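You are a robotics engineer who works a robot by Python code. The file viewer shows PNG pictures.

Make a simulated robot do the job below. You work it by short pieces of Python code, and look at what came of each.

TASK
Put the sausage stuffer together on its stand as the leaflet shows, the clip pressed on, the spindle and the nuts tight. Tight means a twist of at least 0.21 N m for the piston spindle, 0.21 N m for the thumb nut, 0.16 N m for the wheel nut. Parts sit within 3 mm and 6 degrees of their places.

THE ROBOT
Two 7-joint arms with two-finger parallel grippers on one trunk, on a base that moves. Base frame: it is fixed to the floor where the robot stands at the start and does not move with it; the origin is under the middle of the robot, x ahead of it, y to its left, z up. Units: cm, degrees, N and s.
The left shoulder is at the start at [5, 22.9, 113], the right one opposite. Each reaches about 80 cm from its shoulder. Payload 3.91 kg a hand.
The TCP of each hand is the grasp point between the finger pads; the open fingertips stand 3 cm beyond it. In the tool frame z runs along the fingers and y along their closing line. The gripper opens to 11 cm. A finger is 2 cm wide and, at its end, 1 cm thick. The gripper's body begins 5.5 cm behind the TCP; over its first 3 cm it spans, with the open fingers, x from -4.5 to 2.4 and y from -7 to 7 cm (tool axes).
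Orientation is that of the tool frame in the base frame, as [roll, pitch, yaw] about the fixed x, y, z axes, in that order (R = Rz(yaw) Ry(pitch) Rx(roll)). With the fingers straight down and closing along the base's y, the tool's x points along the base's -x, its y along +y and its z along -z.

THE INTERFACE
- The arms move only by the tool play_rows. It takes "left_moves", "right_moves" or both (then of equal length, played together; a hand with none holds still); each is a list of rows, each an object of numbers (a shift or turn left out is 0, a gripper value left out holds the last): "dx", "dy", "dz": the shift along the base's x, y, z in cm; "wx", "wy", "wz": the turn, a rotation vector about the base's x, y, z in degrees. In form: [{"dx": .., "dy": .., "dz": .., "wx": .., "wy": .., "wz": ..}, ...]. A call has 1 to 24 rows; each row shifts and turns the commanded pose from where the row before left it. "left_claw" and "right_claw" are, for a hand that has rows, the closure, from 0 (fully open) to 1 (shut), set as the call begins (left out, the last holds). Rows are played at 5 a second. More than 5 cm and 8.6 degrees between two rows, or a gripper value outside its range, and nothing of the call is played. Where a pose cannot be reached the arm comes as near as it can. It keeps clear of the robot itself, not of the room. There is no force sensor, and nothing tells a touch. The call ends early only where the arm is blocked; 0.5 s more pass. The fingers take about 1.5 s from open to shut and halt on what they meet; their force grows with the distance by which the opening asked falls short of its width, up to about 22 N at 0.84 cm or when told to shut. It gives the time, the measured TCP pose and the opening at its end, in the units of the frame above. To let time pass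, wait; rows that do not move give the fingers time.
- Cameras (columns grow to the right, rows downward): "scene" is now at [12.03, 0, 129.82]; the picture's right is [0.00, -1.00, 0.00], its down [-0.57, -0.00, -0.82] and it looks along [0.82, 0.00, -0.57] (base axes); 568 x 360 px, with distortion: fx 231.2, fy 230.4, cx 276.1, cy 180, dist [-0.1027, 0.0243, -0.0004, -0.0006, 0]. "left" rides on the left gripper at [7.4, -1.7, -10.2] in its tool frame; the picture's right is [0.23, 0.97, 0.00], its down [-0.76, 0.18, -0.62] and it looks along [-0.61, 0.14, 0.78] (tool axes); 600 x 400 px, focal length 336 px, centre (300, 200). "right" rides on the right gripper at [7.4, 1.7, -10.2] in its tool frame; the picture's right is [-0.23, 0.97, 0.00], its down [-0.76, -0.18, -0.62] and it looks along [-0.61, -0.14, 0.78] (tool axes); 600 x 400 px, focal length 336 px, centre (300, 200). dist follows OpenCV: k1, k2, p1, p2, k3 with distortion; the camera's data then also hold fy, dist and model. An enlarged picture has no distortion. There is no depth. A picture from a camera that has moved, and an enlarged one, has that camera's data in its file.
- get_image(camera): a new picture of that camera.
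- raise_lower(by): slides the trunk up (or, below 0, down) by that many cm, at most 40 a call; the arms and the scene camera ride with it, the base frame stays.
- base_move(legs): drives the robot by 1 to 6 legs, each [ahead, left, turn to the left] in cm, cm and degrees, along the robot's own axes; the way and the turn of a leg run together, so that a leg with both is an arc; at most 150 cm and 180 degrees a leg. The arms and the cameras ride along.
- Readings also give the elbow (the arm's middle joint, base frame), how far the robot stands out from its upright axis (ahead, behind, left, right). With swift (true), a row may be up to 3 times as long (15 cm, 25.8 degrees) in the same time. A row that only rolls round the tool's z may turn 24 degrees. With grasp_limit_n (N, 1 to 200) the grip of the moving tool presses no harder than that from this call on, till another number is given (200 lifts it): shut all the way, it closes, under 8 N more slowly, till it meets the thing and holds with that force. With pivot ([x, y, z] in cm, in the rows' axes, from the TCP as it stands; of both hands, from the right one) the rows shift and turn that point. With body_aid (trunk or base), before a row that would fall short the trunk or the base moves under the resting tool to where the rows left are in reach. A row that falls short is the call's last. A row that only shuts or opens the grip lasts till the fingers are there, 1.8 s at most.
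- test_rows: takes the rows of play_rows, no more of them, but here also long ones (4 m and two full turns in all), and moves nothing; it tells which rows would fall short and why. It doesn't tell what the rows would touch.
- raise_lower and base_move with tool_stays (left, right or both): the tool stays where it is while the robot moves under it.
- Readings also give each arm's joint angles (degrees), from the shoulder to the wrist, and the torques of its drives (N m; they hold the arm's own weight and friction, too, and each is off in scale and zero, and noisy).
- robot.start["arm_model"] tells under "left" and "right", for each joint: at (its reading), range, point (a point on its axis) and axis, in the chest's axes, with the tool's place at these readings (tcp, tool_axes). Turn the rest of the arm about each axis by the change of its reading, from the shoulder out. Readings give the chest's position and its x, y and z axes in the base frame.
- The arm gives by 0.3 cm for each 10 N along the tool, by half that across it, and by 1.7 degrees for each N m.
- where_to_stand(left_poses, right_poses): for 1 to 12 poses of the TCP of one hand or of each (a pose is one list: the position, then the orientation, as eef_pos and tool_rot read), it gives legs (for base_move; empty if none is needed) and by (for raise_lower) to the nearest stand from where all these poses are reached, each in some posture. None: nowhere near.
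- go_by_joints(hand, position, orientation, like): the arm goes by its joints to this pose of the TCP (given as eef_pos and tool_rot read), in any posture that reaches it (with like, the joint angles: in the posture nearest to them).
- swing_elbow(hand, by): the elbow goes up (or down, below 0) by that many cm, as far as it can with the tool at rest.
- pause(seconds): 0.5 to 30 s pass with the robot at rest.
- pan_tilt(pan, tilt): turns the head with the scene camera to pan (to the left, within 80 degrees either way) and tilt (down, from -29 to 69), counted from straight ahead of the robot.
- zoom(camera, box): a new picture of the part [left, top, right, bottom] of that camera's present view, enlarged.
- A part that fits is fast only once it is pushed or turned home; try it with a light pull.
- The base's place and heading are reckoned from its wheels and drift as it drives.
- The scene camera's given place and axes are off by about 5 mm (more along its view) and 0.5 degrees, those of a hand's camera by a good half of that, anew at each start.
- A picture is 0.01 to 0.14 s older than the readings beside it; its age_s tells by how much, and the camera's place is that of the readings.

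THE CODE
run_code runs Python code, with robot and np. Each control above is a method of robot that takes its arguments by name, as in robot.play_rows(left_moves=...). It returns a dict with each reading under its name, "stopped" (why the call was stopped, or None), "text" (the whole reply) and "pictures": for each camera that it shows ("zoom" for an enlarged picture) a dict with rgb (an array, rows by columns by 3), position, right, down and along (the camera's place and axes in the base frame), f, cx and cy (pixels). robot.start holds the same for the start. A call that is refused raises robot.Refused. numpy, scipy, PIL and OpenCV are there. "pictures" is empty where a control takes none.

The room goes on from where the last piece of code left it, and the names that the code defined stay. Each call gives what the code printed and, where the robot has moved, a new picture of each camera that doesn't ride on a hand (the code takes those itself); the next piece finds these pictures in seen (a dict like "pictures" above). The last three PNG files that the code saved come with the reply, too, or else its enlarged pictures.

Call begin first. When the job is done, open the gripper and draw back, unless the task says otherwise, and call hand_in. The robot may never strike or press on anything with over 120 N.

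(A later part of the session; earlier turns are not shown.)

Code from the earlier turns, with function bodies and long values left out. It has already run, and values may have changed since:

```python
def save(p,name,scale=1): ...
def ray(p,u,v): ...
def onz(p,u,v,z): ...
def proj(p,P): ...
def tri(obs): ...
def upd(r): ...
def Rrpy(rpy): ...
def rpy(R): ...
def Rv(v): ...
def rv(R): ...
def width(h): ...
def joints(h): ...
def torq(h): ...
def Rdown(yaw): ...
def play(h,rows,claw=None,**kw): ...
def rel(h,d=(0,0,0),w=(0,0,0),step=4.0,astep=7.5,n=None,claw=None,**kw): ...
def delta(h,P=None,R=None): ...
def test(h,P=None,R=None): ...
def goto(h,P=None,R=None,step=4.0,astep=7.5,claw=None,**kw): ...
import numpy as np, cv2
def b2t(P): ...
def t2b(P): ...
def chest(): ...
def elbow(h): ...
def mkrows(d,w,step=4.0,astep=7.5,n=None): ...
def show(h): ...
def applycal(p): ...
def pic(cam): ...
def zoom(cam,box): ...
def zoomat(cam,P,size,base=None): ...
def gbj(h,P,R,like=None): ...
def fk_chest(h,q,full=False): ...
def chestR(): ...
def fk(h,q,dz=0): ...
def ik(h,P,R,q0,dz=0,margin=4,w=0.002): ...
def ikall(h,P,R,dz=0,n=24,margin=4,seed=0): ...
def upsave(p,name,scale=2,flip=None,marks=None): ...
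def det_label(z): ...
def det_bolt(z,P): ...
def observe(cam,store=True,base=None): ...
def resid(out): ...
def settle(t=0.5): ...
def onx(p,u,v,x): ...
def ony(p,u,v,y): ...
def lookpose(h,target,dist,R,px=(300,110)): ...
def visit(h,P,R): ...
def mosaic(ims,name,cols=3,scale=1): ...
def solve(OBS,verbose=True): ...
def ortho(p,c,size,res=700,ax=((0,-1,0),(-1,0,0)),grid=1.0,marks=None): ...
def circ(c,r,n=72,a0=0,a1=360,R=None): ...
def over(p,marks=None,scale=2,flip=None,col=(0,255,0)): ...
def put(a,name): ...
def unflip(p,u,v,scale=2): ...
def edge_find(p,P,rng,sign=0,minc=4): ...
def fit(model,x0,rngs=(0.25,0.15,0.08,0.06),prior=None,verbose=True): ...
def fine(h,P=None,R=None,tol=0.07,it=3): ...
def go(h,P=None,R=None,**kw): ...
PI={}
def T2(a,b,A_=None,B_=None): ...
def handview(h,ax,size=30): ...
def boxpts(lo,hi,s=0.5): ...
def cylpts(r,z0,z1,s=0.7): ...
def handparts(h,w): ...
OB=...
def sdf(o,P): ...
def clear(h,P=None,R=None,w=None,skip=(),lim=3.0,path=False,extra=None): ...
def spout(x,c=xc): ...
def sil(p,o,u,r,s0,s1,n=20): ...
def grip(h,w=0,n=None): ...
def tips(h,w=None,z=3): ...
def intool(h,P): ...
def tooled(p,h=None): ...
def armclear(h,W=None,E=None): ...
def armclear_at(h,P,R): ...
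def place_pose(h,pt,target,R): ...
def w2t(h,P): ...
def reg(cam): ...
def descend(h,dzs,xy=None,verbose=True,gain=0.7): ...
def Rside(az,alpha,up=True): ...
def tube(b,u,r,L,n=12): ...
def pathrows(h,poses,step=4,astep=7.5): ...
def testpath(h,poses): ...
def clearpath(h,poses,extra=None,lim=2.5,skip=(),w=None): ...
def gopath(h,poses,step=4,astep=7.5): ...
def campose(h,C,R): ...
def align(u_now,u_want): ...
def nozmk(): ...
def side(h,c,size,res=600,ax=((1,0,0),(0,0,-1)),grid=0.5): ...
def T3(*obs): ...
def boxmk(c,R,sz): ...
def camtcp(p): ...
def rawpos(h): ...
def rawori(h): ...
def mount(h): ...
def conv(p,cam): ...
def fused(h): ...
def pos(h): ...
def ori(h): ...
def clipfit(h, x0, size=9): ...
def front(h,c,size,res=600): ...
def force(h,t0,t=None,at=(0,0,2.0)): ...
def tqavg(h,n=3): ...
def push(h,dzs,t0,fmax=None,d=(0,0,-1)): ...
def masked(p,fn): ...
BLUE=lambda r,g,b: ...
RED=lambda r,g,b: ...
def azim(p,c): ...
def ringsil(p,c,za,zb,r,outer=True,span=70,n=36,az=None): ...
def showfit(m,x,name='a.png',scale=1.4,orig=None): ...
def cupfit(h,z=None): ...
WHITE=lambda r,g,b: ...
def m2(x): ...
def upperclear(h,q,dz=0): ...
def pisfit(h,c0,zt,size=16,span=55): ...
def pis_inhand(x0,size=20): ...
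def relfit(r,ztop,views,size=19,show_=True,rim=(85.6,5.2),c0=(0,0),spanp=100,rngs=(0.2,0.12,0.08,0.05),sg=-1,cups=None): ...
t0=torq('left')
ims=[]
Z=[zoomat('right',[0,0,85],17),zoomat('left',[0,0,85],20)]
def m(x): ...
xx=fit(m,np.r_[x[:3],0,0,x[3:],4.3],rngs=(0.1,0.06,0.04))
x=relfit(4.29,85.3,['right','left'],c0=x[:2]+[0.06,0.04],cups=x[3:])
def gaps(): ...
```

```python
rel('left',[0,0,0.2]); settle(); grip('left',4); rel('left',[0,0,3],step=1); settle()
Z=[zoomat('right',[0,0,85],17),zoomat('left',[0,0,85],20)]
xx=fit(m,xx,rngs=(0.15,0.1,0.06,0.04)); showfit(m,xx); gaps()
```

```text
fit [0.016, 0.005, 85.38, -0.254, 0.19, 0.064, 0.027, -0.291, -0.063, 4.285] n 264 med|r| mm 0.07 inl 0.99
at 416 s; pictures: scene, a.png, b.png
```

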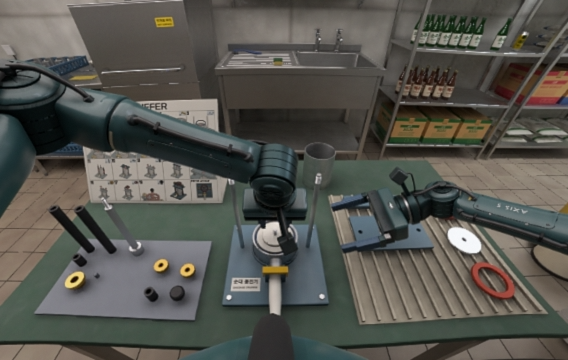

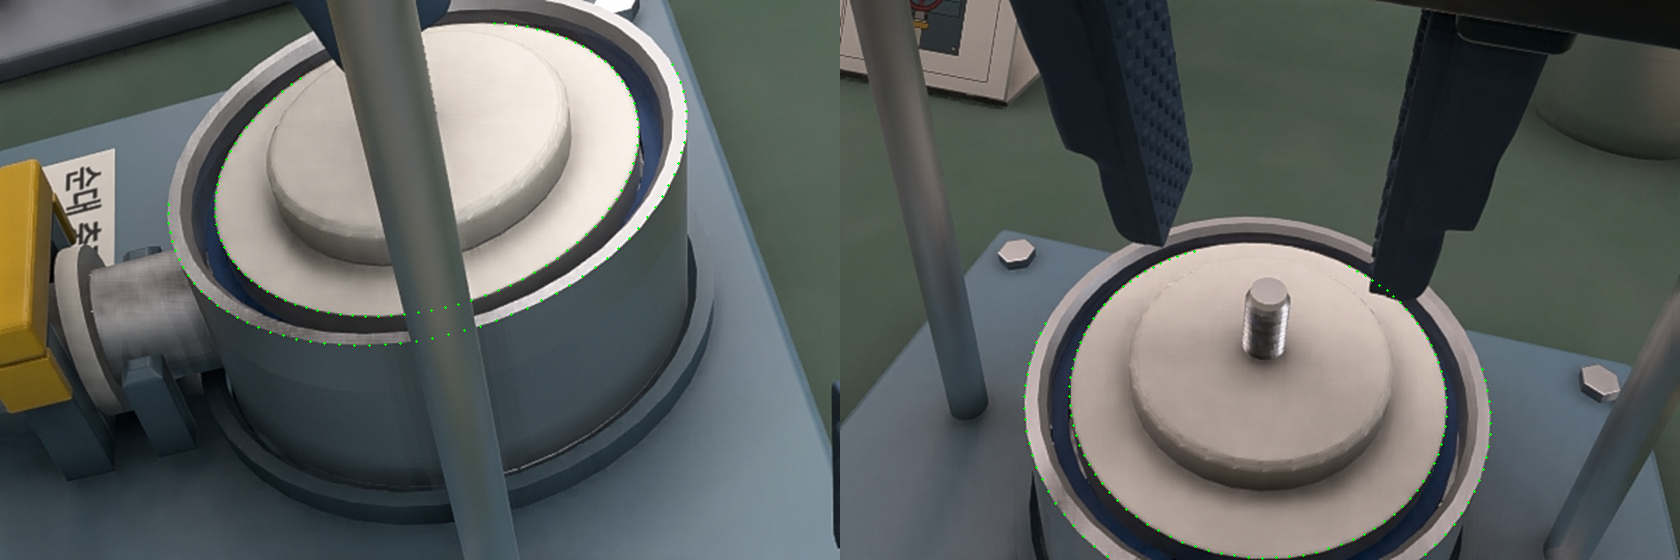

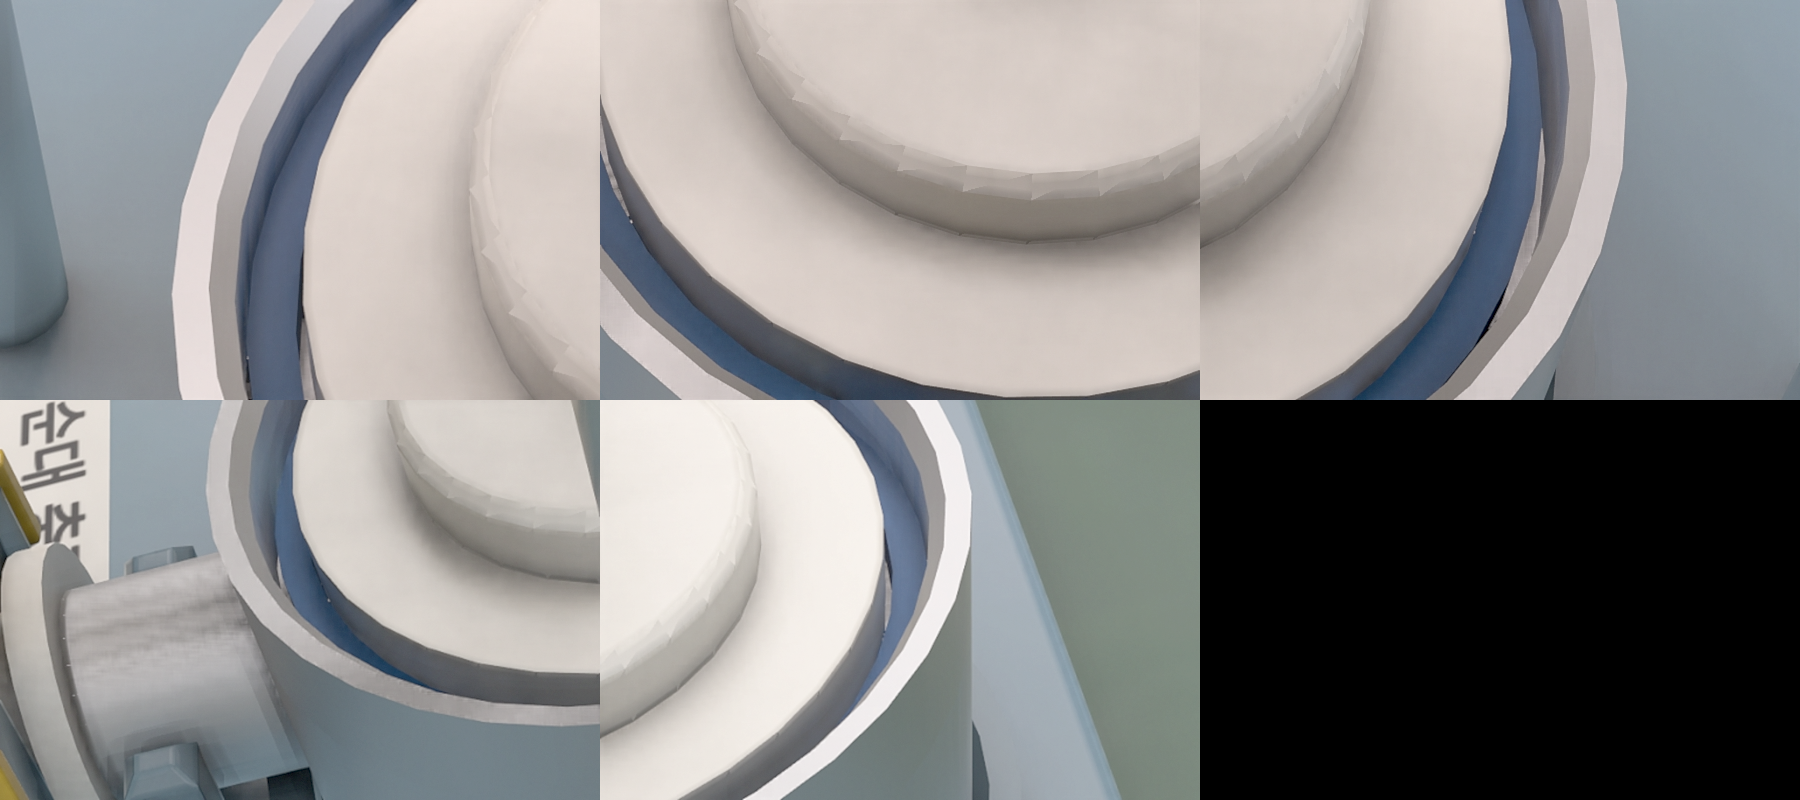

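```python
OB['table']=('box',[-22,-60,70],[40,62,80.05]); OB['pistonin']=('cyl',0,0,4.3,84,86.2); OB['stud']=('cyl',0,0,0.5,86,87.9)
poses=[([-10,0,99],None),([-11,14,104],Rdown(0)),([-8,26,108],None)]; print(clearpath('left',poses)); gopath('left',poses)
poses=[([-3,-24,98],None),([-10,-44,97],Rdown(0))]; print(clearpath('right',poses),testpath('right',poses)); gopath('right',poses); show('right')
grip('right',11,200)
upd(robot.pan_tilt(pan=-25,tilt=40))
PI['r_m2']=pic('right')
go('right',[-11,-49.3,89.5],Rdown(0)); show('right')
PI['r_red']=zoomat('right',[-11,-49.3,82],19)
mosaic([over(PI['r_m2'],None,1.4),over(PI['r_red'],None,1.4)],'a.png',2)
put(ortho(PI['r_m2'],[-5,-48,81.9],24,900),'b.png')
```

```text
{'body-rodL': 2.02, 'body-rodR': 1.86}
{} every row is in reach
right P [ -9.98 -44.04  97.14] rot(vs down) [-0.17  0.31  0.35] w 10.25 j [  80.9   91.6  -77.   115.   -88.2   93.8 -157.1] tq [ 6.65  1.9   6.87 -1.71 -0.18  0.06 -0.04] elbow [-38.38 -54.25 114.29] chest [-44.08   0.08 114.08]
right P [-11.04 -49.37  89.37] rot(vs down) [ 0.1  -0.13 -0.14] w 10.95 j [  73.6   95.6  -84.4  108.1  -91.8   79.1 -167.2] tq [ 5.58  3.83  6.85 -1.47 -0.18  0.08 -0.1 ] elbow [-40.22 -54.01 113.86] chest [-44.07   0.12 113.59]
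at 427 s; pictures: scene, a.png, b.png
```

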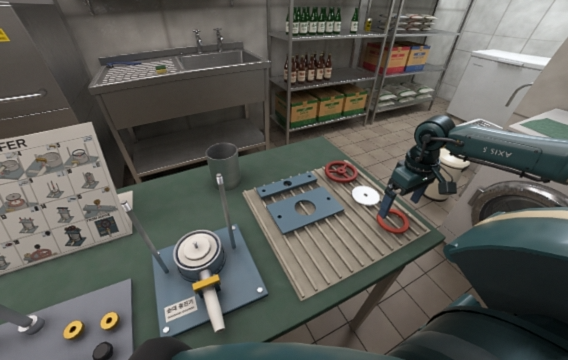

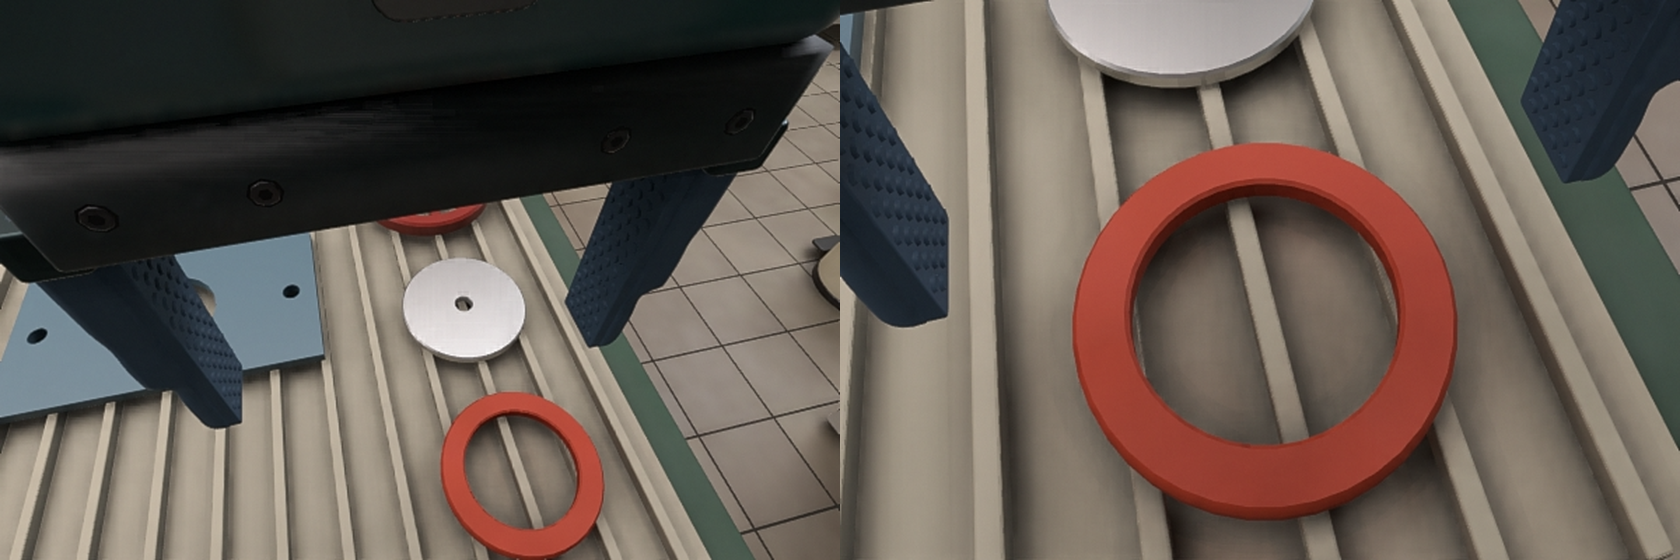

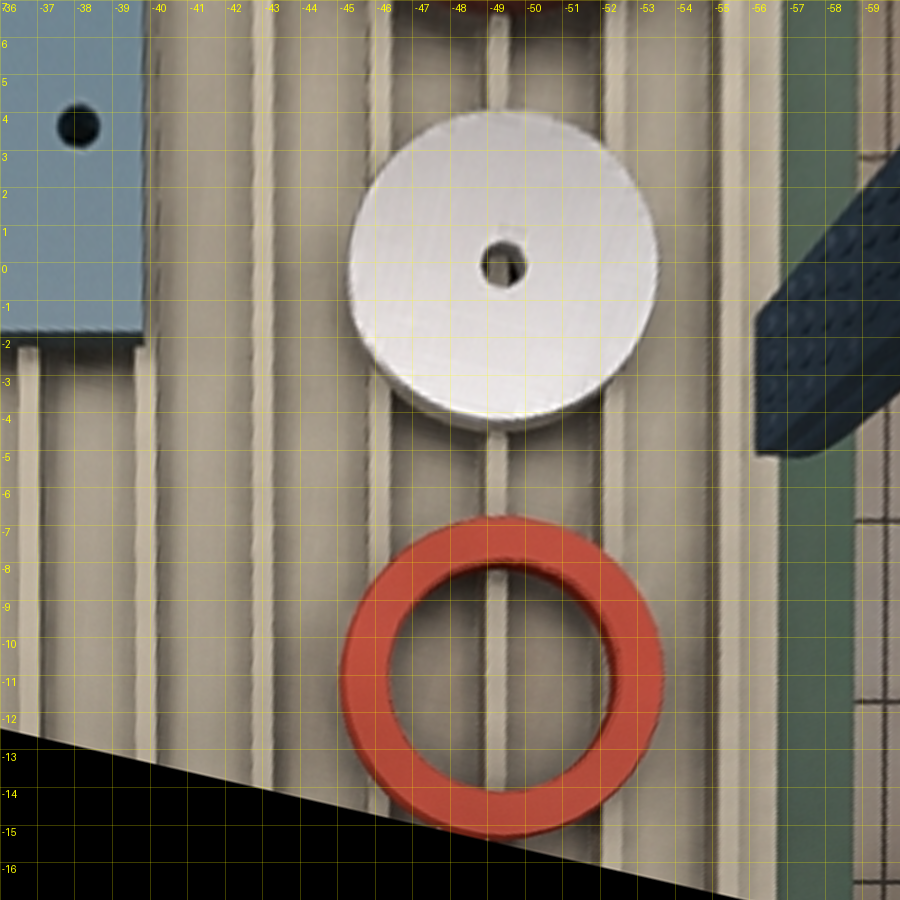

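```python
def flatfit(h,c0,zt,th,ro,ri,mask,size=19,span=60,free=True):
    z=zoomat(h,[c0[0],c0[1],zt],size); v=masked(z,mask) if mask else z
    def m(x):
        o=ringsil(v,x,zt,zt-th,x[2],span=span)
        return o+(ringsil(v,x,zt,zt-th,x[3],False,span=span) if ri else [])
    x=fit(m,[c0[0],c0[1],ro,ri or 0],rngs=(0.3,0.2,0.1,0.06),prior=[9,9,9,9]); return x,z,m
Rg=Rdown(-15)
go('right',[-11.05,-49.35,86.2],Rg,step=1.5)
xr,z,m=flatfit('right',[-11.05,-49.35],81.95,0.7,4.33,3.07,RED)
go('right',[xr[0],xr[1],84.5],Rg,step=0.6); t0=torq('right')
xr,z,m=flatfit('right',xr,81.95,0.7,4.33,3.07,RED); print(intool('right',[xr[0],xr[1],81.95]))
e=xr[:2]-pos('right')[:2]
if np.linalg.norm(e)>0.1 or abs(pos('right')[2]-84.45)>0.1: rel('right',[e[0],e[1],84.45-pos('right')[2]]); settle()
show('right'); print(grip('right',0,15)); Pgr=pos('right')
rel('right',[0,0,2.5],step=0.6); settle()
def flat_inhand(h,x0,th,ro,ri,mask,size=19):
    z=zoomat(h,w2t(h,x0[:3])[0],size); v=tooled(masked(z,mask) if mask else z)
    def m(x):
        R=Rv([0,x[3],0]); c=np.array([x[0],x[1],x[2]]); out=[]
        for r,dz,a0 in((ro,th,0),(ro,0,180))+(((ri,0,0),(ri,th,180)) if ri else ()): out.append((v,circ([0,0,dz],r,30,a0-55,a0+55)@R.T+c))
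        return out
    x=fit(m,x0,rngs=(0.3,0.2,0.1,0.06)); put(over(z,[w2t(h,k[1]) for k in m(x)],1.5),'a.png'); return x
xt=flat_inhand('right',[0,0.06,Pgr[2]-81.95,0],0.7,xr[2],xr[3],RED)
```

```text
fit [-11.073, -49.283, 4.333, 3.09] n 148 med|r| mm 0.15 inl 0.76
fit [-11.107, -49.239, 4.294, 3.065] n 148 med|r| mm 0.12 inl 0.74
[0.05 0.03 2.48]
right P [-11.06 -49.26  84.43] rot(vs down) [ -0.31   0.07 -15.09] w 10.95 j [  68.5   93.1  -88.2  106.   -94.8   71.  -151.3] tq [ 6.15  5.6   6.7  -1.17 -0.18  0.04 -0.11] elbow [-39.01 -53.65 113.31] chest [-44.07   0.12 113.59]
8.48
fit [0.062, 0.084, 2.379, -0.572] n 120 med|r| mm 0.11 inl 0.77
at 434 s; pictures: scene, a.png
```

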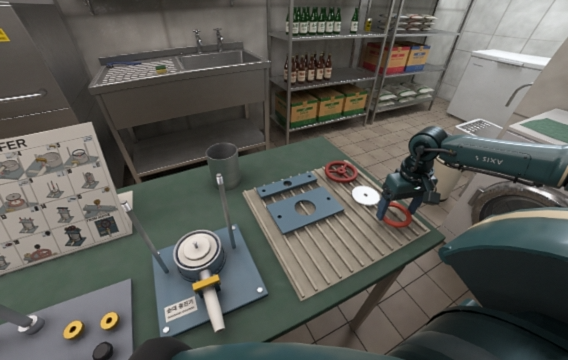

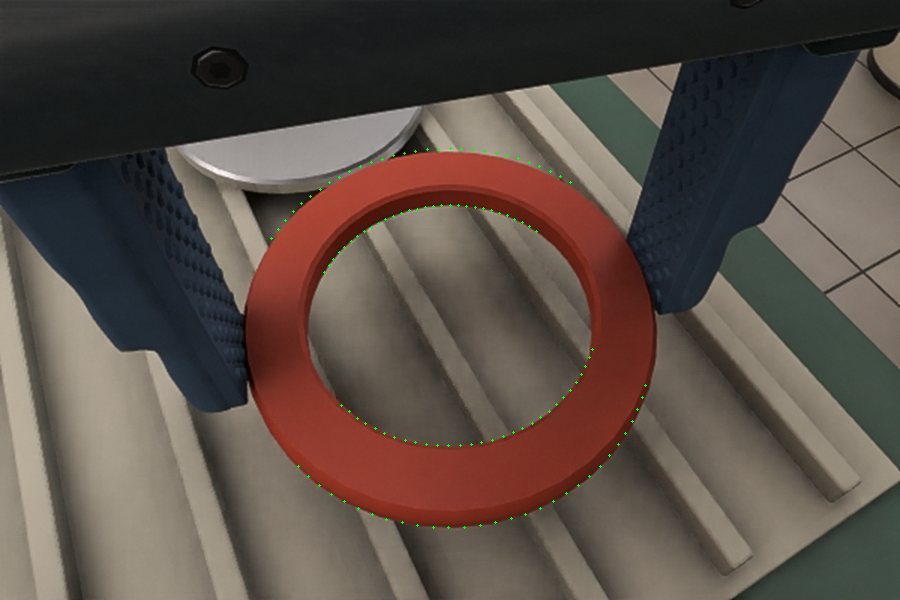

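```python
Rp=Rdown(-45); rin=np.array([0.04,0.08,2.45]); load=circ(rin+[0,0,.8],4.3)
poses=[([-11,-44,94],None),([-13,-14,94],Rp),([-13,-2,94],Rp),([-6,0,94],Rp),([0,0,93.5],Rp)]
print(clearpath('right',poses,load)); gopath('right',poses,step=3)
upd(robot.pan_tilt(pan=0,tilt=40))
upd(robot.swing_elbow(hand='right',by=4)); settle(); show('right'); print(armclear('right'))
go('right',[-0.1,0.05,90.3],Rp,step=1); t0=torq('right')
def rimfit(h,c0=(0,0),size=19,span=85):
    z=zoomat(h,[0,0,85.2],size); a=azim(z,[0,0])
    m=lambda x:[(z,circ([x[0],x[1],85.6],5.2,60,a-span,a+span),-1)]
    x=fit(m,c0,rngs=(0.2,0.12,0.06)); return x,z,m
c,z,m=rimfit('right',(-0.1,0.1)); print(c-w2t('right',rin)[0][:2])
put(over(z,[m(c)[0][1],circ([c[0],c[1],87.9],0.4,16),circ([c[0],c[1],86.1],3.0)]),'a.png')
```

```text
{'fingers-rodL': 2.43, 'body-rodL': 1.73, 'body-rodR': 1.92, 'cam-rodL': 2.09}
right P [-0.13 -0.18 93.51] rot(vs down) [  0.41   0.03 -44.79] w 8.48 j [ 89.7  15.1 -91.7  92.2 -90.3  87.9 -58.2] tq [14.34  0.8   7.15 -1.49 -0.21 -0.01 -0.08] elbow [ -8.71 -29.22 113.49] chest [-44.16   0.13 113.51]
{}
fit [-0.124, 0.161] n 55 med|r| mm 0.04 inl 0.98
[-0.07 -0.08]
at 444 s; pictures: scene, a.png
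```

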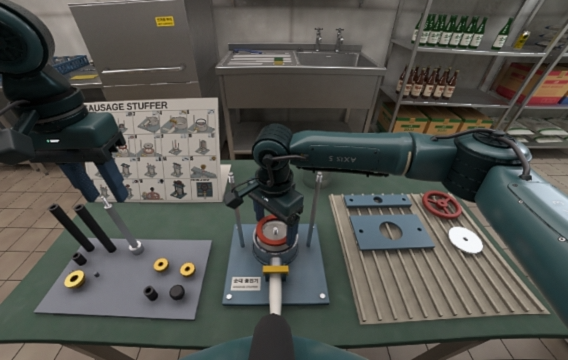

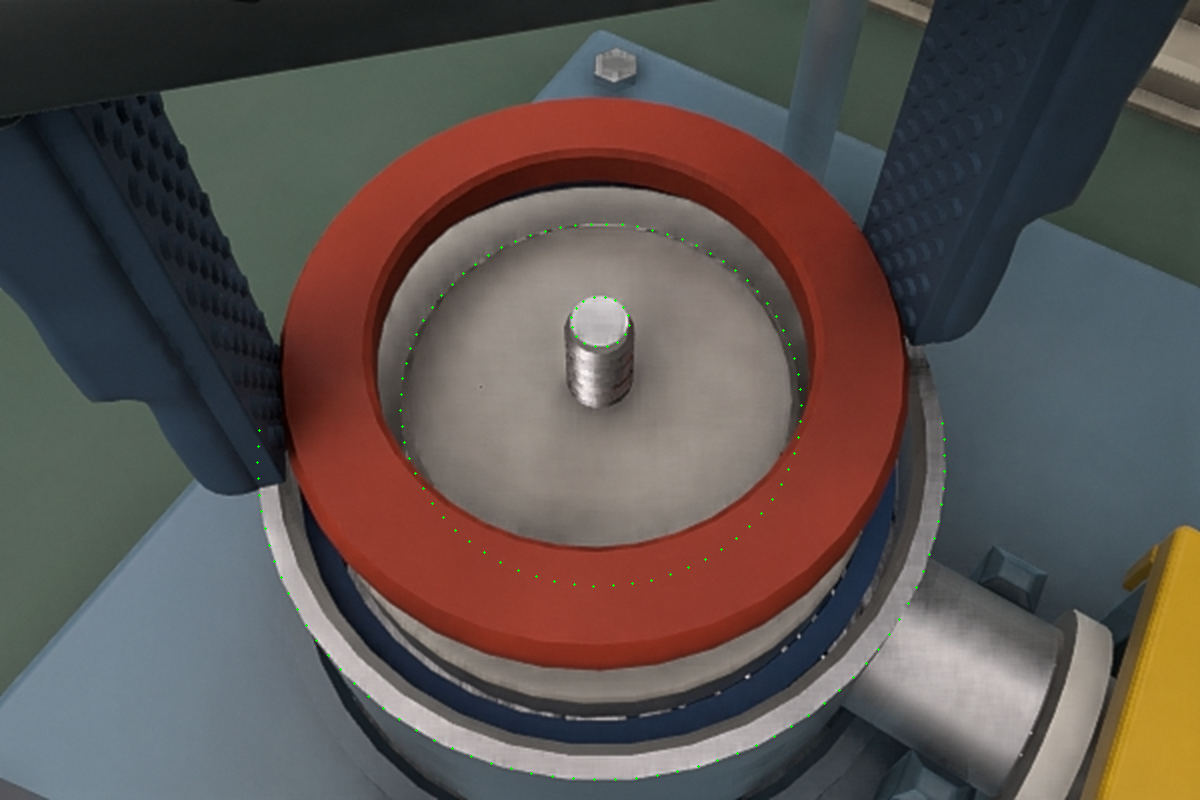

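```python
def servo_down(h,pt,dzs,t0,fmax=2.5,tgt=(0.02,0.0),c=(0,0),fitfn=None):
    fitfn=fitfn or rimfit
    c,z,m=fitfn(h,c)
    for dz in dzs:
        e=c+np.array(tgt)-w2t(h,pt)[0][:2]; p0=pos(h)
        rel(h,[e[0]*0.7,e[1]*0.7,-dz],step=0.35); settle(); c,z,m=fitfn(h,c); F=force(h,t0)
        print('   got %.2f of %.2f'%(p0[2]-pos(h)[2],dz),'err',c+np.array(tgt)-w2t(h,pt)[0][:2],'z',w2t(h,pt)[0][2].round(2),'F',F[:3].round(1))
        if np.linalg.norm(F[:3])>fmax: break
    return c,z
c,z=servo_down('right',rin,[0.5,0.35,0.3,0.25,0.2,0.15,0.15],t0,c=c,fmax=3)
put(over(z),'a.png')
```

```text
fit [-0.124, 0.161] n 55 med|r| mm 0.04 inl 0.98
fit [-0.076, 0.103] n 55 med|r| mm 0.04 inl 0.95
   got 0.41 of 0.50 err [-0.07 -0.06] z 87.45 F [-0.5 -0.   0.2]
fit [-0.066, 0.186] n 54 med|r| mm 0.05 inl 0.98
   got 0.42 of 0.35 err [-0.06  0.07] z 87.03 F [-0.7  0.1  0.7]
fit [-0.051, 0.123] n 54 med|r| mm 0.05 inl 0.93
   got 0.27 of 0.30 err [ 0.04 -0.02] z 86.76 F [-0.8  0.2  0.6]
fit [-0.099, 0.114] n 53 med|r| mm 0.05 inl 0.94
   got 0.29 of 0.25 err [ 0.05 -0.02] z 86.47 F [-0.9  0.1  0.2]
fit [-0.172, 0.115] n 54 med|r| mm 0.05 inl 0.94
   got 0.16 of 0.20 err [0.03 0.06] z 86.31 F [-0.3  1.1 -0.1]
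fit [-0.121, 0.082] n 54 med|r| mm 0.06 inl 0.94
   got 0.15 of 0.15 err [0.04 0.07] z 86.16 F [-0.7  0.5 -0.8]
fit [-0.17, -0.001] n 54 med|r| mm 0.06 inl 0.93
   got 0.03 of 0.15 err [-0.05  0.07] z 86.13 F [ 0.8  1.2 -2.6]
at 452 s; pictures: scene, a.png
```

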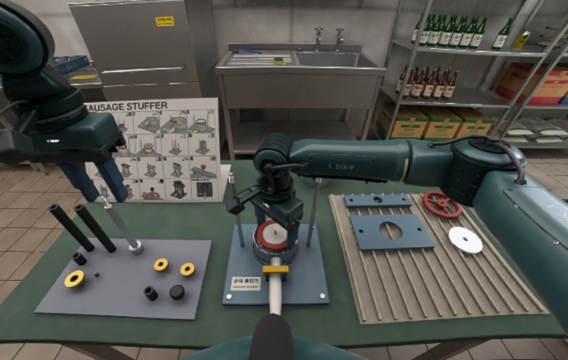

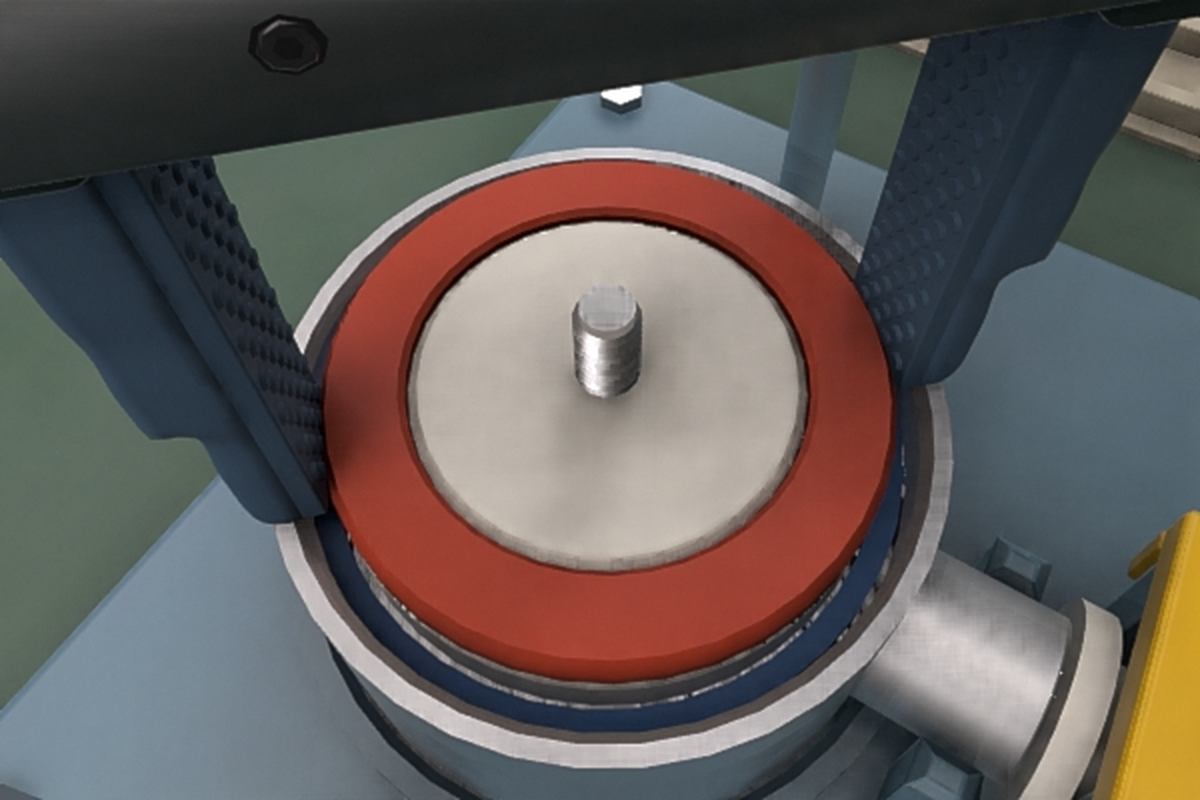

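```python
rel('right',[0,0,0.12]); grip('right',9.6); rel('right',[0,0,4.5],step=1.2); settle()
a=over(zoomat('right',[0,0,86],17),None,1.4)
Rg=Rdown(-15)
poses=[([-6,0,94],None),([-13,-2,94],None),([-13,-14,94],None),([-8,-38,94],Rg),([-0.1,-49.3,91],None)]
print(clearpath('right',poses,w=10)); gopath('right',poses); grip('right',10)
go('right',[-0.05,-49.3,86.2],Rg,step=1.5); show('right')
z=zoomat('right',[0,-49.3,81.7],17); az_=azim(z,[0,-49.3])
def m(x): return [(z,circ([x[0],x[1],81.7],x[2],40,az_+100,az_+260),-1),(z,circ([x[0],x[1],81.7],x[3],20,az_-90,az_+90),1)]
xd=fit(m,[-0.05,-49.3,4.15,0.6],rngs=(0.3,0.2,0.1,0.06))
mosaic([a,over(z,[k[1] for k in m(xd)]+[circ([xd[0],xd[1],81.7],xd[2])],1.4)],'a.png',2)
```

```text
{'body-rodL': 1.67, 'body-rodR': 2.0, 'fingers-rodL': 1.86}
right P [ -0.03 -49.23  86.08] rot(vs down) [  0.19  -0.05 -14.85] w 9.99 j [  78.6   74.3  -91.9   83.7  -91.5   76.8 -155.8] tq [ 9.73  3.43  6.85 -1.46 -0.2  -0.01 -0.08] elbow [-29.35 -51.97 111.98] chest [-44.06   0.1  114.02]
fit [-0.073, -49.224, 4.131, 0.633] n 60 med|r| mm 0.04 inl 1.00
at 463 s; pictures: scene, a.png
```

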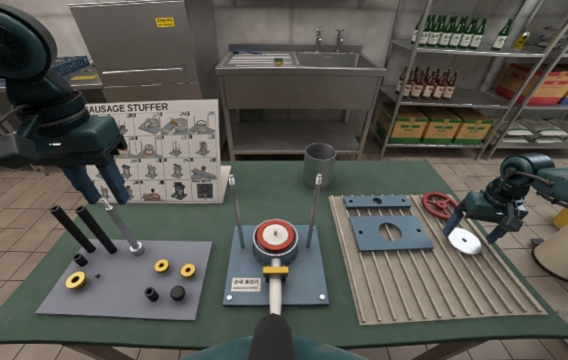

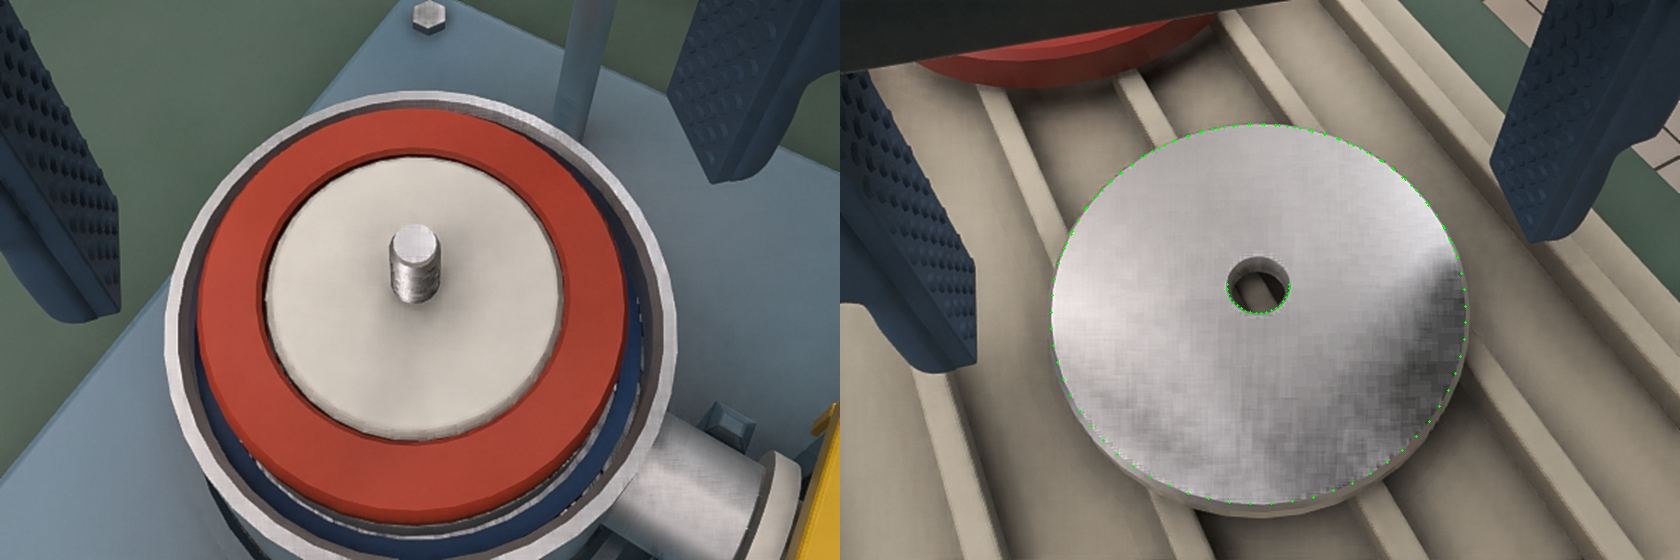

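```python
grip('right',9.2)
go('right',[xd[0],xd[1],84.35],Rg,step=0.6)
def discfit(h,c0,zt,tool=False):
    z=zoomat(h,w2t(h,[c0[0],c0[1],zt])[0] if tool else [c0[0],c0[1],zt],17); q=tooled(z) if tool else z; a=0 if tool else azim(z,c0)
    s=-1 if tool else 1
    m=lambda x:[(q,circ([x[0],x[1],zt],x[2],40,a+110,a+250),-s),(q,circ([x[0],x[1],zt],x[3],20,a-90,a+90),s)]
    x=fit(m,[c0[0],c0[1],4.13,0.63],rngs=(0.3,0.2,0.1,0.06)); return x,z,m
xd,z,m=discfit('right',xd,81.75); e=xd[:2]-pos('right')[:2]; print(e,pos('right'))
if np.linalg.norm(e)>0.1 or abs(pos('right')[2]-84.25)>0.07: rel('right',[e[0],e[1],84.25-pos('right')[2]]); settle()
show('right'); print(grip('right',0,18)); Pgr=pos('right')
rel('right',[0,0,2.5],step=0.6); settle()
xt,z,m=discfit('right',[0,0.07],Pgr[2]-81.75,True)
put(over(z,[w2t('right',k[1]) for k in m(xt)],1.5),'a.png')
```

```text
fit [-0.115, -49.204, 4.115, 0.63] n 60 med|r| mm 0.04 inl 1.00
[-0.08 -0.05] [ -0.03 -49.15  84.22]
right P [ -0.03 -49.15  84.22] rot(vs down) [  0.23   0.02 -14.89] w 9.23 j [  76.5   73.4  -92.5   82.6  -91.7   74.2 -155.8] tq [10.51  3.93  6.71 -1.34 -0.2   0.03 -0.11] elbow [-28.95 -51.75 111.54] chest [-44.06   0.1  114.02]
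8.31
fit [0.045, 0.062, 4.122, 0.633] n 59 med|r| mm 0.08 inl 0.98
at 469 s; pictures: scene, a.png
```

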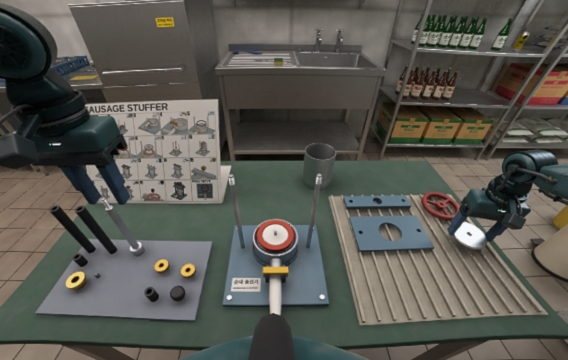

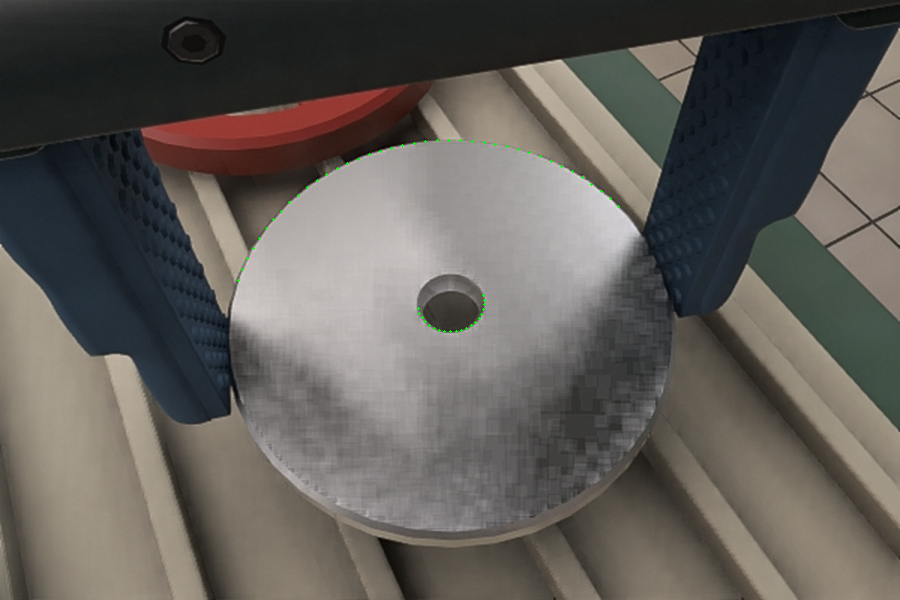

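```python
Rp=Rdown(-45); rin=np.array([xt[0],xt[1],Pgr[2]-81.75]); load=circ(rin+[0,0,.6],4.2)
poses=[([-3,-46,94],None),([-13,-14,94],Rp),([-13,-2,94],Rp),([-6,0,94],Rp),([0,0,93.5],Rp)]
print(clearpath('right',poses,load)); gopath('right',poses,step=3)
upd(robot.swing_elbow(hand='right',by=4)); settle(); print(armclear('right'))
go('right',[-0.1,0.1,91.9],Rp,step=1); t0=torq('right')
c,z=servo_down('right',rin,[0.3,0.25,0.0],t0,c=(-0.1,0.1),fmax=3)
zs=zoomat('scene',[0,0,88],12)
mosaic([over(z,[circ([c[0],c[1],87.9],0.4,16)],1.4),over(zs,[circ([0,0,87.9],0.4,16)],1.4)],'a.png',2)
```

```text
{'fingers-rodL': 2.49, 'body-rodL': 1.73, 'body-rodR': 1.92, 'cam-rodL': 2.09}
{}
fit [-0.161, 0.184] n 58 med|r| mm 0.09 inl 0.98
fit [-0.122, 0.124] n 58 med|r| mm 0.04 inl 0.98
   got 0.28 of 0.30 err [-0.07 -0.09] z 89.02 F [-0.4  0.1 -0.1]
fit [-0.105, 0.08] n 57 med|r| mm 0.04 inl 1.00
   got 0.22 of 0.25 err [ 0.02 -0.08] z 88.81 F [ 0.1 -0.  -0.5]
fit [-0.118, 0.073] n 57 med|r| mm 0.07 inl 0.98
   got -0.10 of 0.00 err [-0.05 -0.03] z 88.9 F [ 0.3  0.8 -0.9]
at 482 s; pictures: scene, a.png
```

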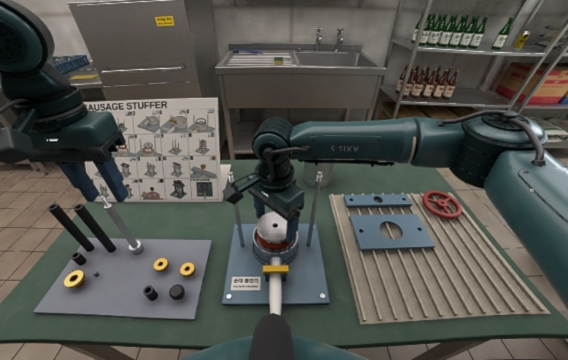

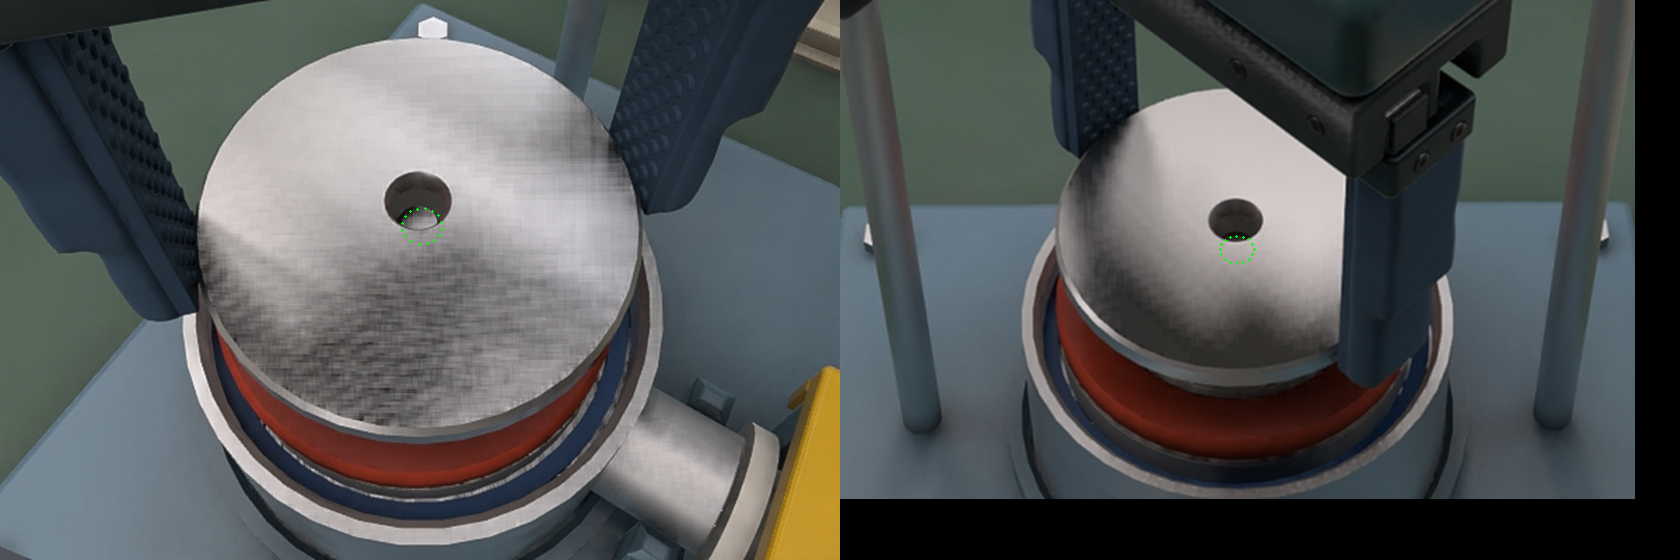

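```python
c,z=servo_down('right',rin,[0.35,0.35,0.5,0.5,0.25,0.2,0.15],t0,c=c,fmax=2.5)
put(over(z),'a.png')
```

```text
fit [-0.118, 0.073] n 58 med|r| mm 0.07 inl 1.00
fit [-0.111, 0.083] n 57 med|r| mm 0.09 inl 0.98
   got 0.46 of 0.35 err [-0.07  0.09] z 88.44 F [0.3 0.3 0. ]
fit [-0.165, 0.021] n 56 med|r| mm 0.06 inl 0.98
   got 0.35 of 0.35 err [0.1  0.06] z 88.09 F [-0.2  0.9 -0.2]
fit [-0.047, 0.185] n 55 med|r| mm 0.06 inl 1.00
   got 0.55 of 0.50 err [ 0.05 -0.06] z 87.54 F [-0.3 -0.4 -0.2]
fit [-0.085, 0.031] n 54 med|r| mm 0.06 inl 0.96
   got 0.46 of 0.50 err [-0.09 -0.04] z 87.08 F [-0.3  0.4 -0.2]
fit [-0.094, 0.125] n 53 med|r| mm 0.08 inl 0.98
   got 0.32 of 0.25 err [0.06 0.02] z 86.76 F [ 0.3  1.2 -0.4]
fit [-0.075, 0.162] n 54 med|r| mm 0.05 inl 0.94
   got -0.00 of 0.20 err [-0.   -0.01] z 86.76 F [ 0.3  1.2 -5.1]
at 489 s; pictures: scene, a.png
```

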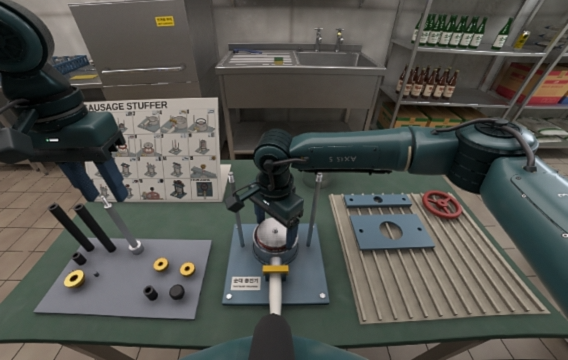

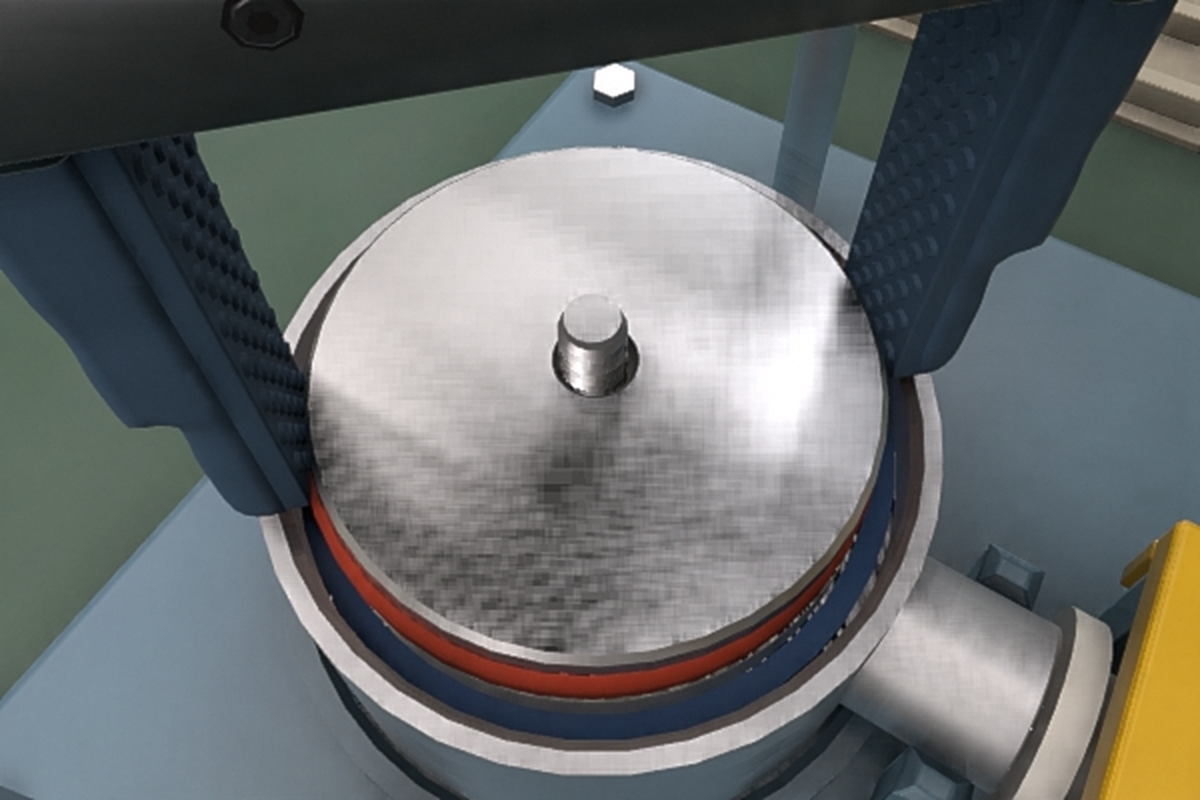

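```python
rel('right',[0,0,0.18]); grip('right',9.6); rel('right',[0,0,4.5],step=1.2); settle()
OB['pistonin']=('cyl',0,0,4.3,84,86.8)
Ro=Rside(90,78); Po=campose('right',[0.5,-24,101],Ro)
poses=[([-6,0,94],None),([-13,-2,94],None),([-13,-16,94],None),([-8,-22,94],Ro),(Po,Ro)]
print(clearpath('right',poses,w=10)); gopath('right',poses); grip('right',11,200); show('right')
upd(robot.pan_tilt(pan=22,tilt=38))
go('left',[-11,33,104],Rdown(0)); show('left')
PI['s_spin']=zoomat('scene',[-1.9,34,90.5],36); PI['l_spin']=zoomat('left',[-1.9,34,89],26)
mosaic([over(PI['s_spin'],None,1.5),over(PI['l_spin'],None,1.4)],'a.png',2)
```

```text
{'body-rodL': 1.83, 'body-rodR': 1.97, 'fingers-rodL': 1.98}
right P [ -1.19 -15.49  91.38] rot(vs down) [ 60.42  60.2  -74.86] w 11.03 j [  67.8   62.2  -94.    96.7  -11.6   50.8 -108.6] tq [10.82  3.32  6.91 -0.1   0.49  0.32 -0.11] elbow [-24.54 -49.3  107.34] chest [-44.11   0.03 113.35]
left P [-10.93  33.06 103.91] rot(vs down) [ 0.33 -0.21  0.4 ] w 3.97 j [ 118.7   80.  -100.7  125.9  104.1 -101.4   47.4] tq [ 7.51 -5.36  4.65 -1.34  0.05  0.08  0.07] elbow [-32.3   53.18 116.42] chest [-44.11   0.03 113.35]
at 502 s; pictures: scene, a.png
```

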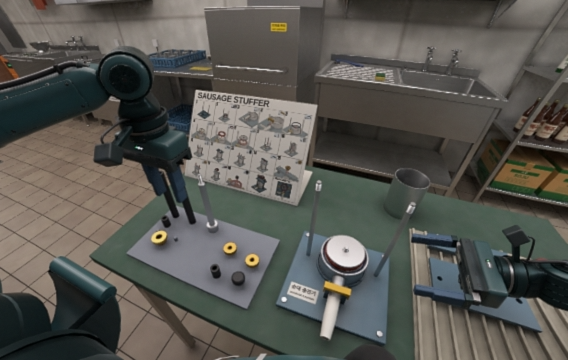

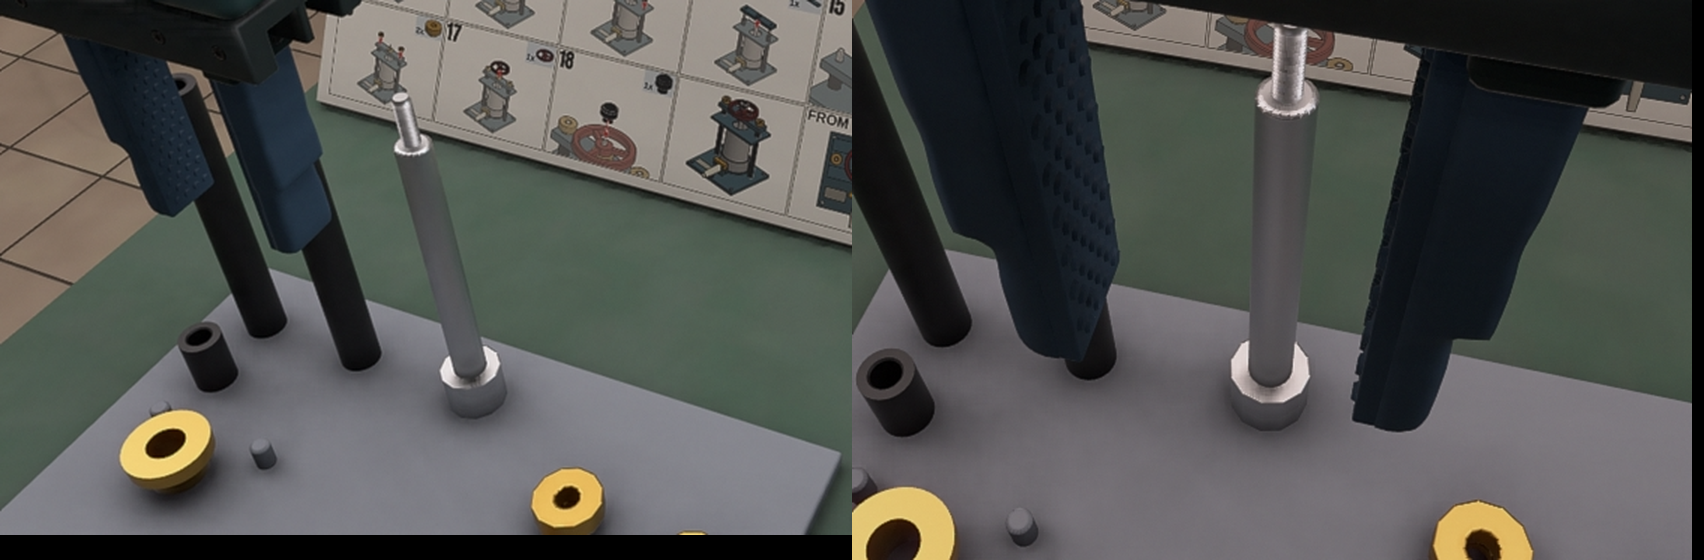

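```python
A,B=PI['s_spin'],PI['l_spin']; up=np.array([0,0,1.])
def m(x): return [(q,s) for q in (A,B) for s in sil(q,np.array([x[0],x[1],0]),up,x[2],85,96,30)]
xs=fit(m,[-1.87,33.96,0.8],rngs=(0.3,0.2,0.1,0.05))
def onaxis(p,u,v,c):
    o,d=ray(p,u,v); t=((np.array(c[:2])-o[:2])@d[:2])/(d[:2]@d[:2]); return o+d*t
print('top',onaxis(*unflip(A,400,98,1.5),xs),'shoulder',onaxis(*unflip(A,412,143,1.5),xs),onaxis(*unflip(B,1288-852,98,1.4),xs),'foot top',onaxis(*unflip(A,470,370,1.5),xs),onaxis(*unflip(B,1270-852,371,1.4),xs))
print('foot bottom',onz(*unflip(B,1270-852,430,1.4),80.9)-[xs[0],xs[1],0],onz(*unflip(B,1270-852,402,1.4),83.1)-[xs[0],xs[1],0])
Rg=Rdown(0); go('left',[xs[0],xs[1],104.5],Rg); show('left')
z=zoomat('left',[xs[0],xs[1],93],16)
put(over(z,sil(z,np.array([xs[0],xs[1],0]),up,xs[2],85,96,30)+[tips('left')],1.5),'a.png')
```

```text
fit [-1.892, 33.884, 0.785] n 106 med|r| mm 0.08 inl 0.97
top [-1.91 33.9  99.65] shoulder [-1.9  33.89 97.33] [-1.89 33.87 97.01] foot top [-1.93 33.92 83.36] [-1.89 33.89 83.26]
foot bottom [-1.09 -0.3  80.9 ] [-1.1  -0.24 83.1 ]
left P [ -1.75  33.67 104.63] rot(vs down) [ 0.19  0.3  -0.05] w 3.97 j [ 116.2   66.5 -103.3  105.2  102.9  -98.    38.5] tq [10.77 -3.71  5.42 -0.87  0.04  0.07  0.07] elbow [-26.    50.38 119.09] chest [-44.11   0.03 113.3 ]
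at 503 s; pictures: scene, a.png
```

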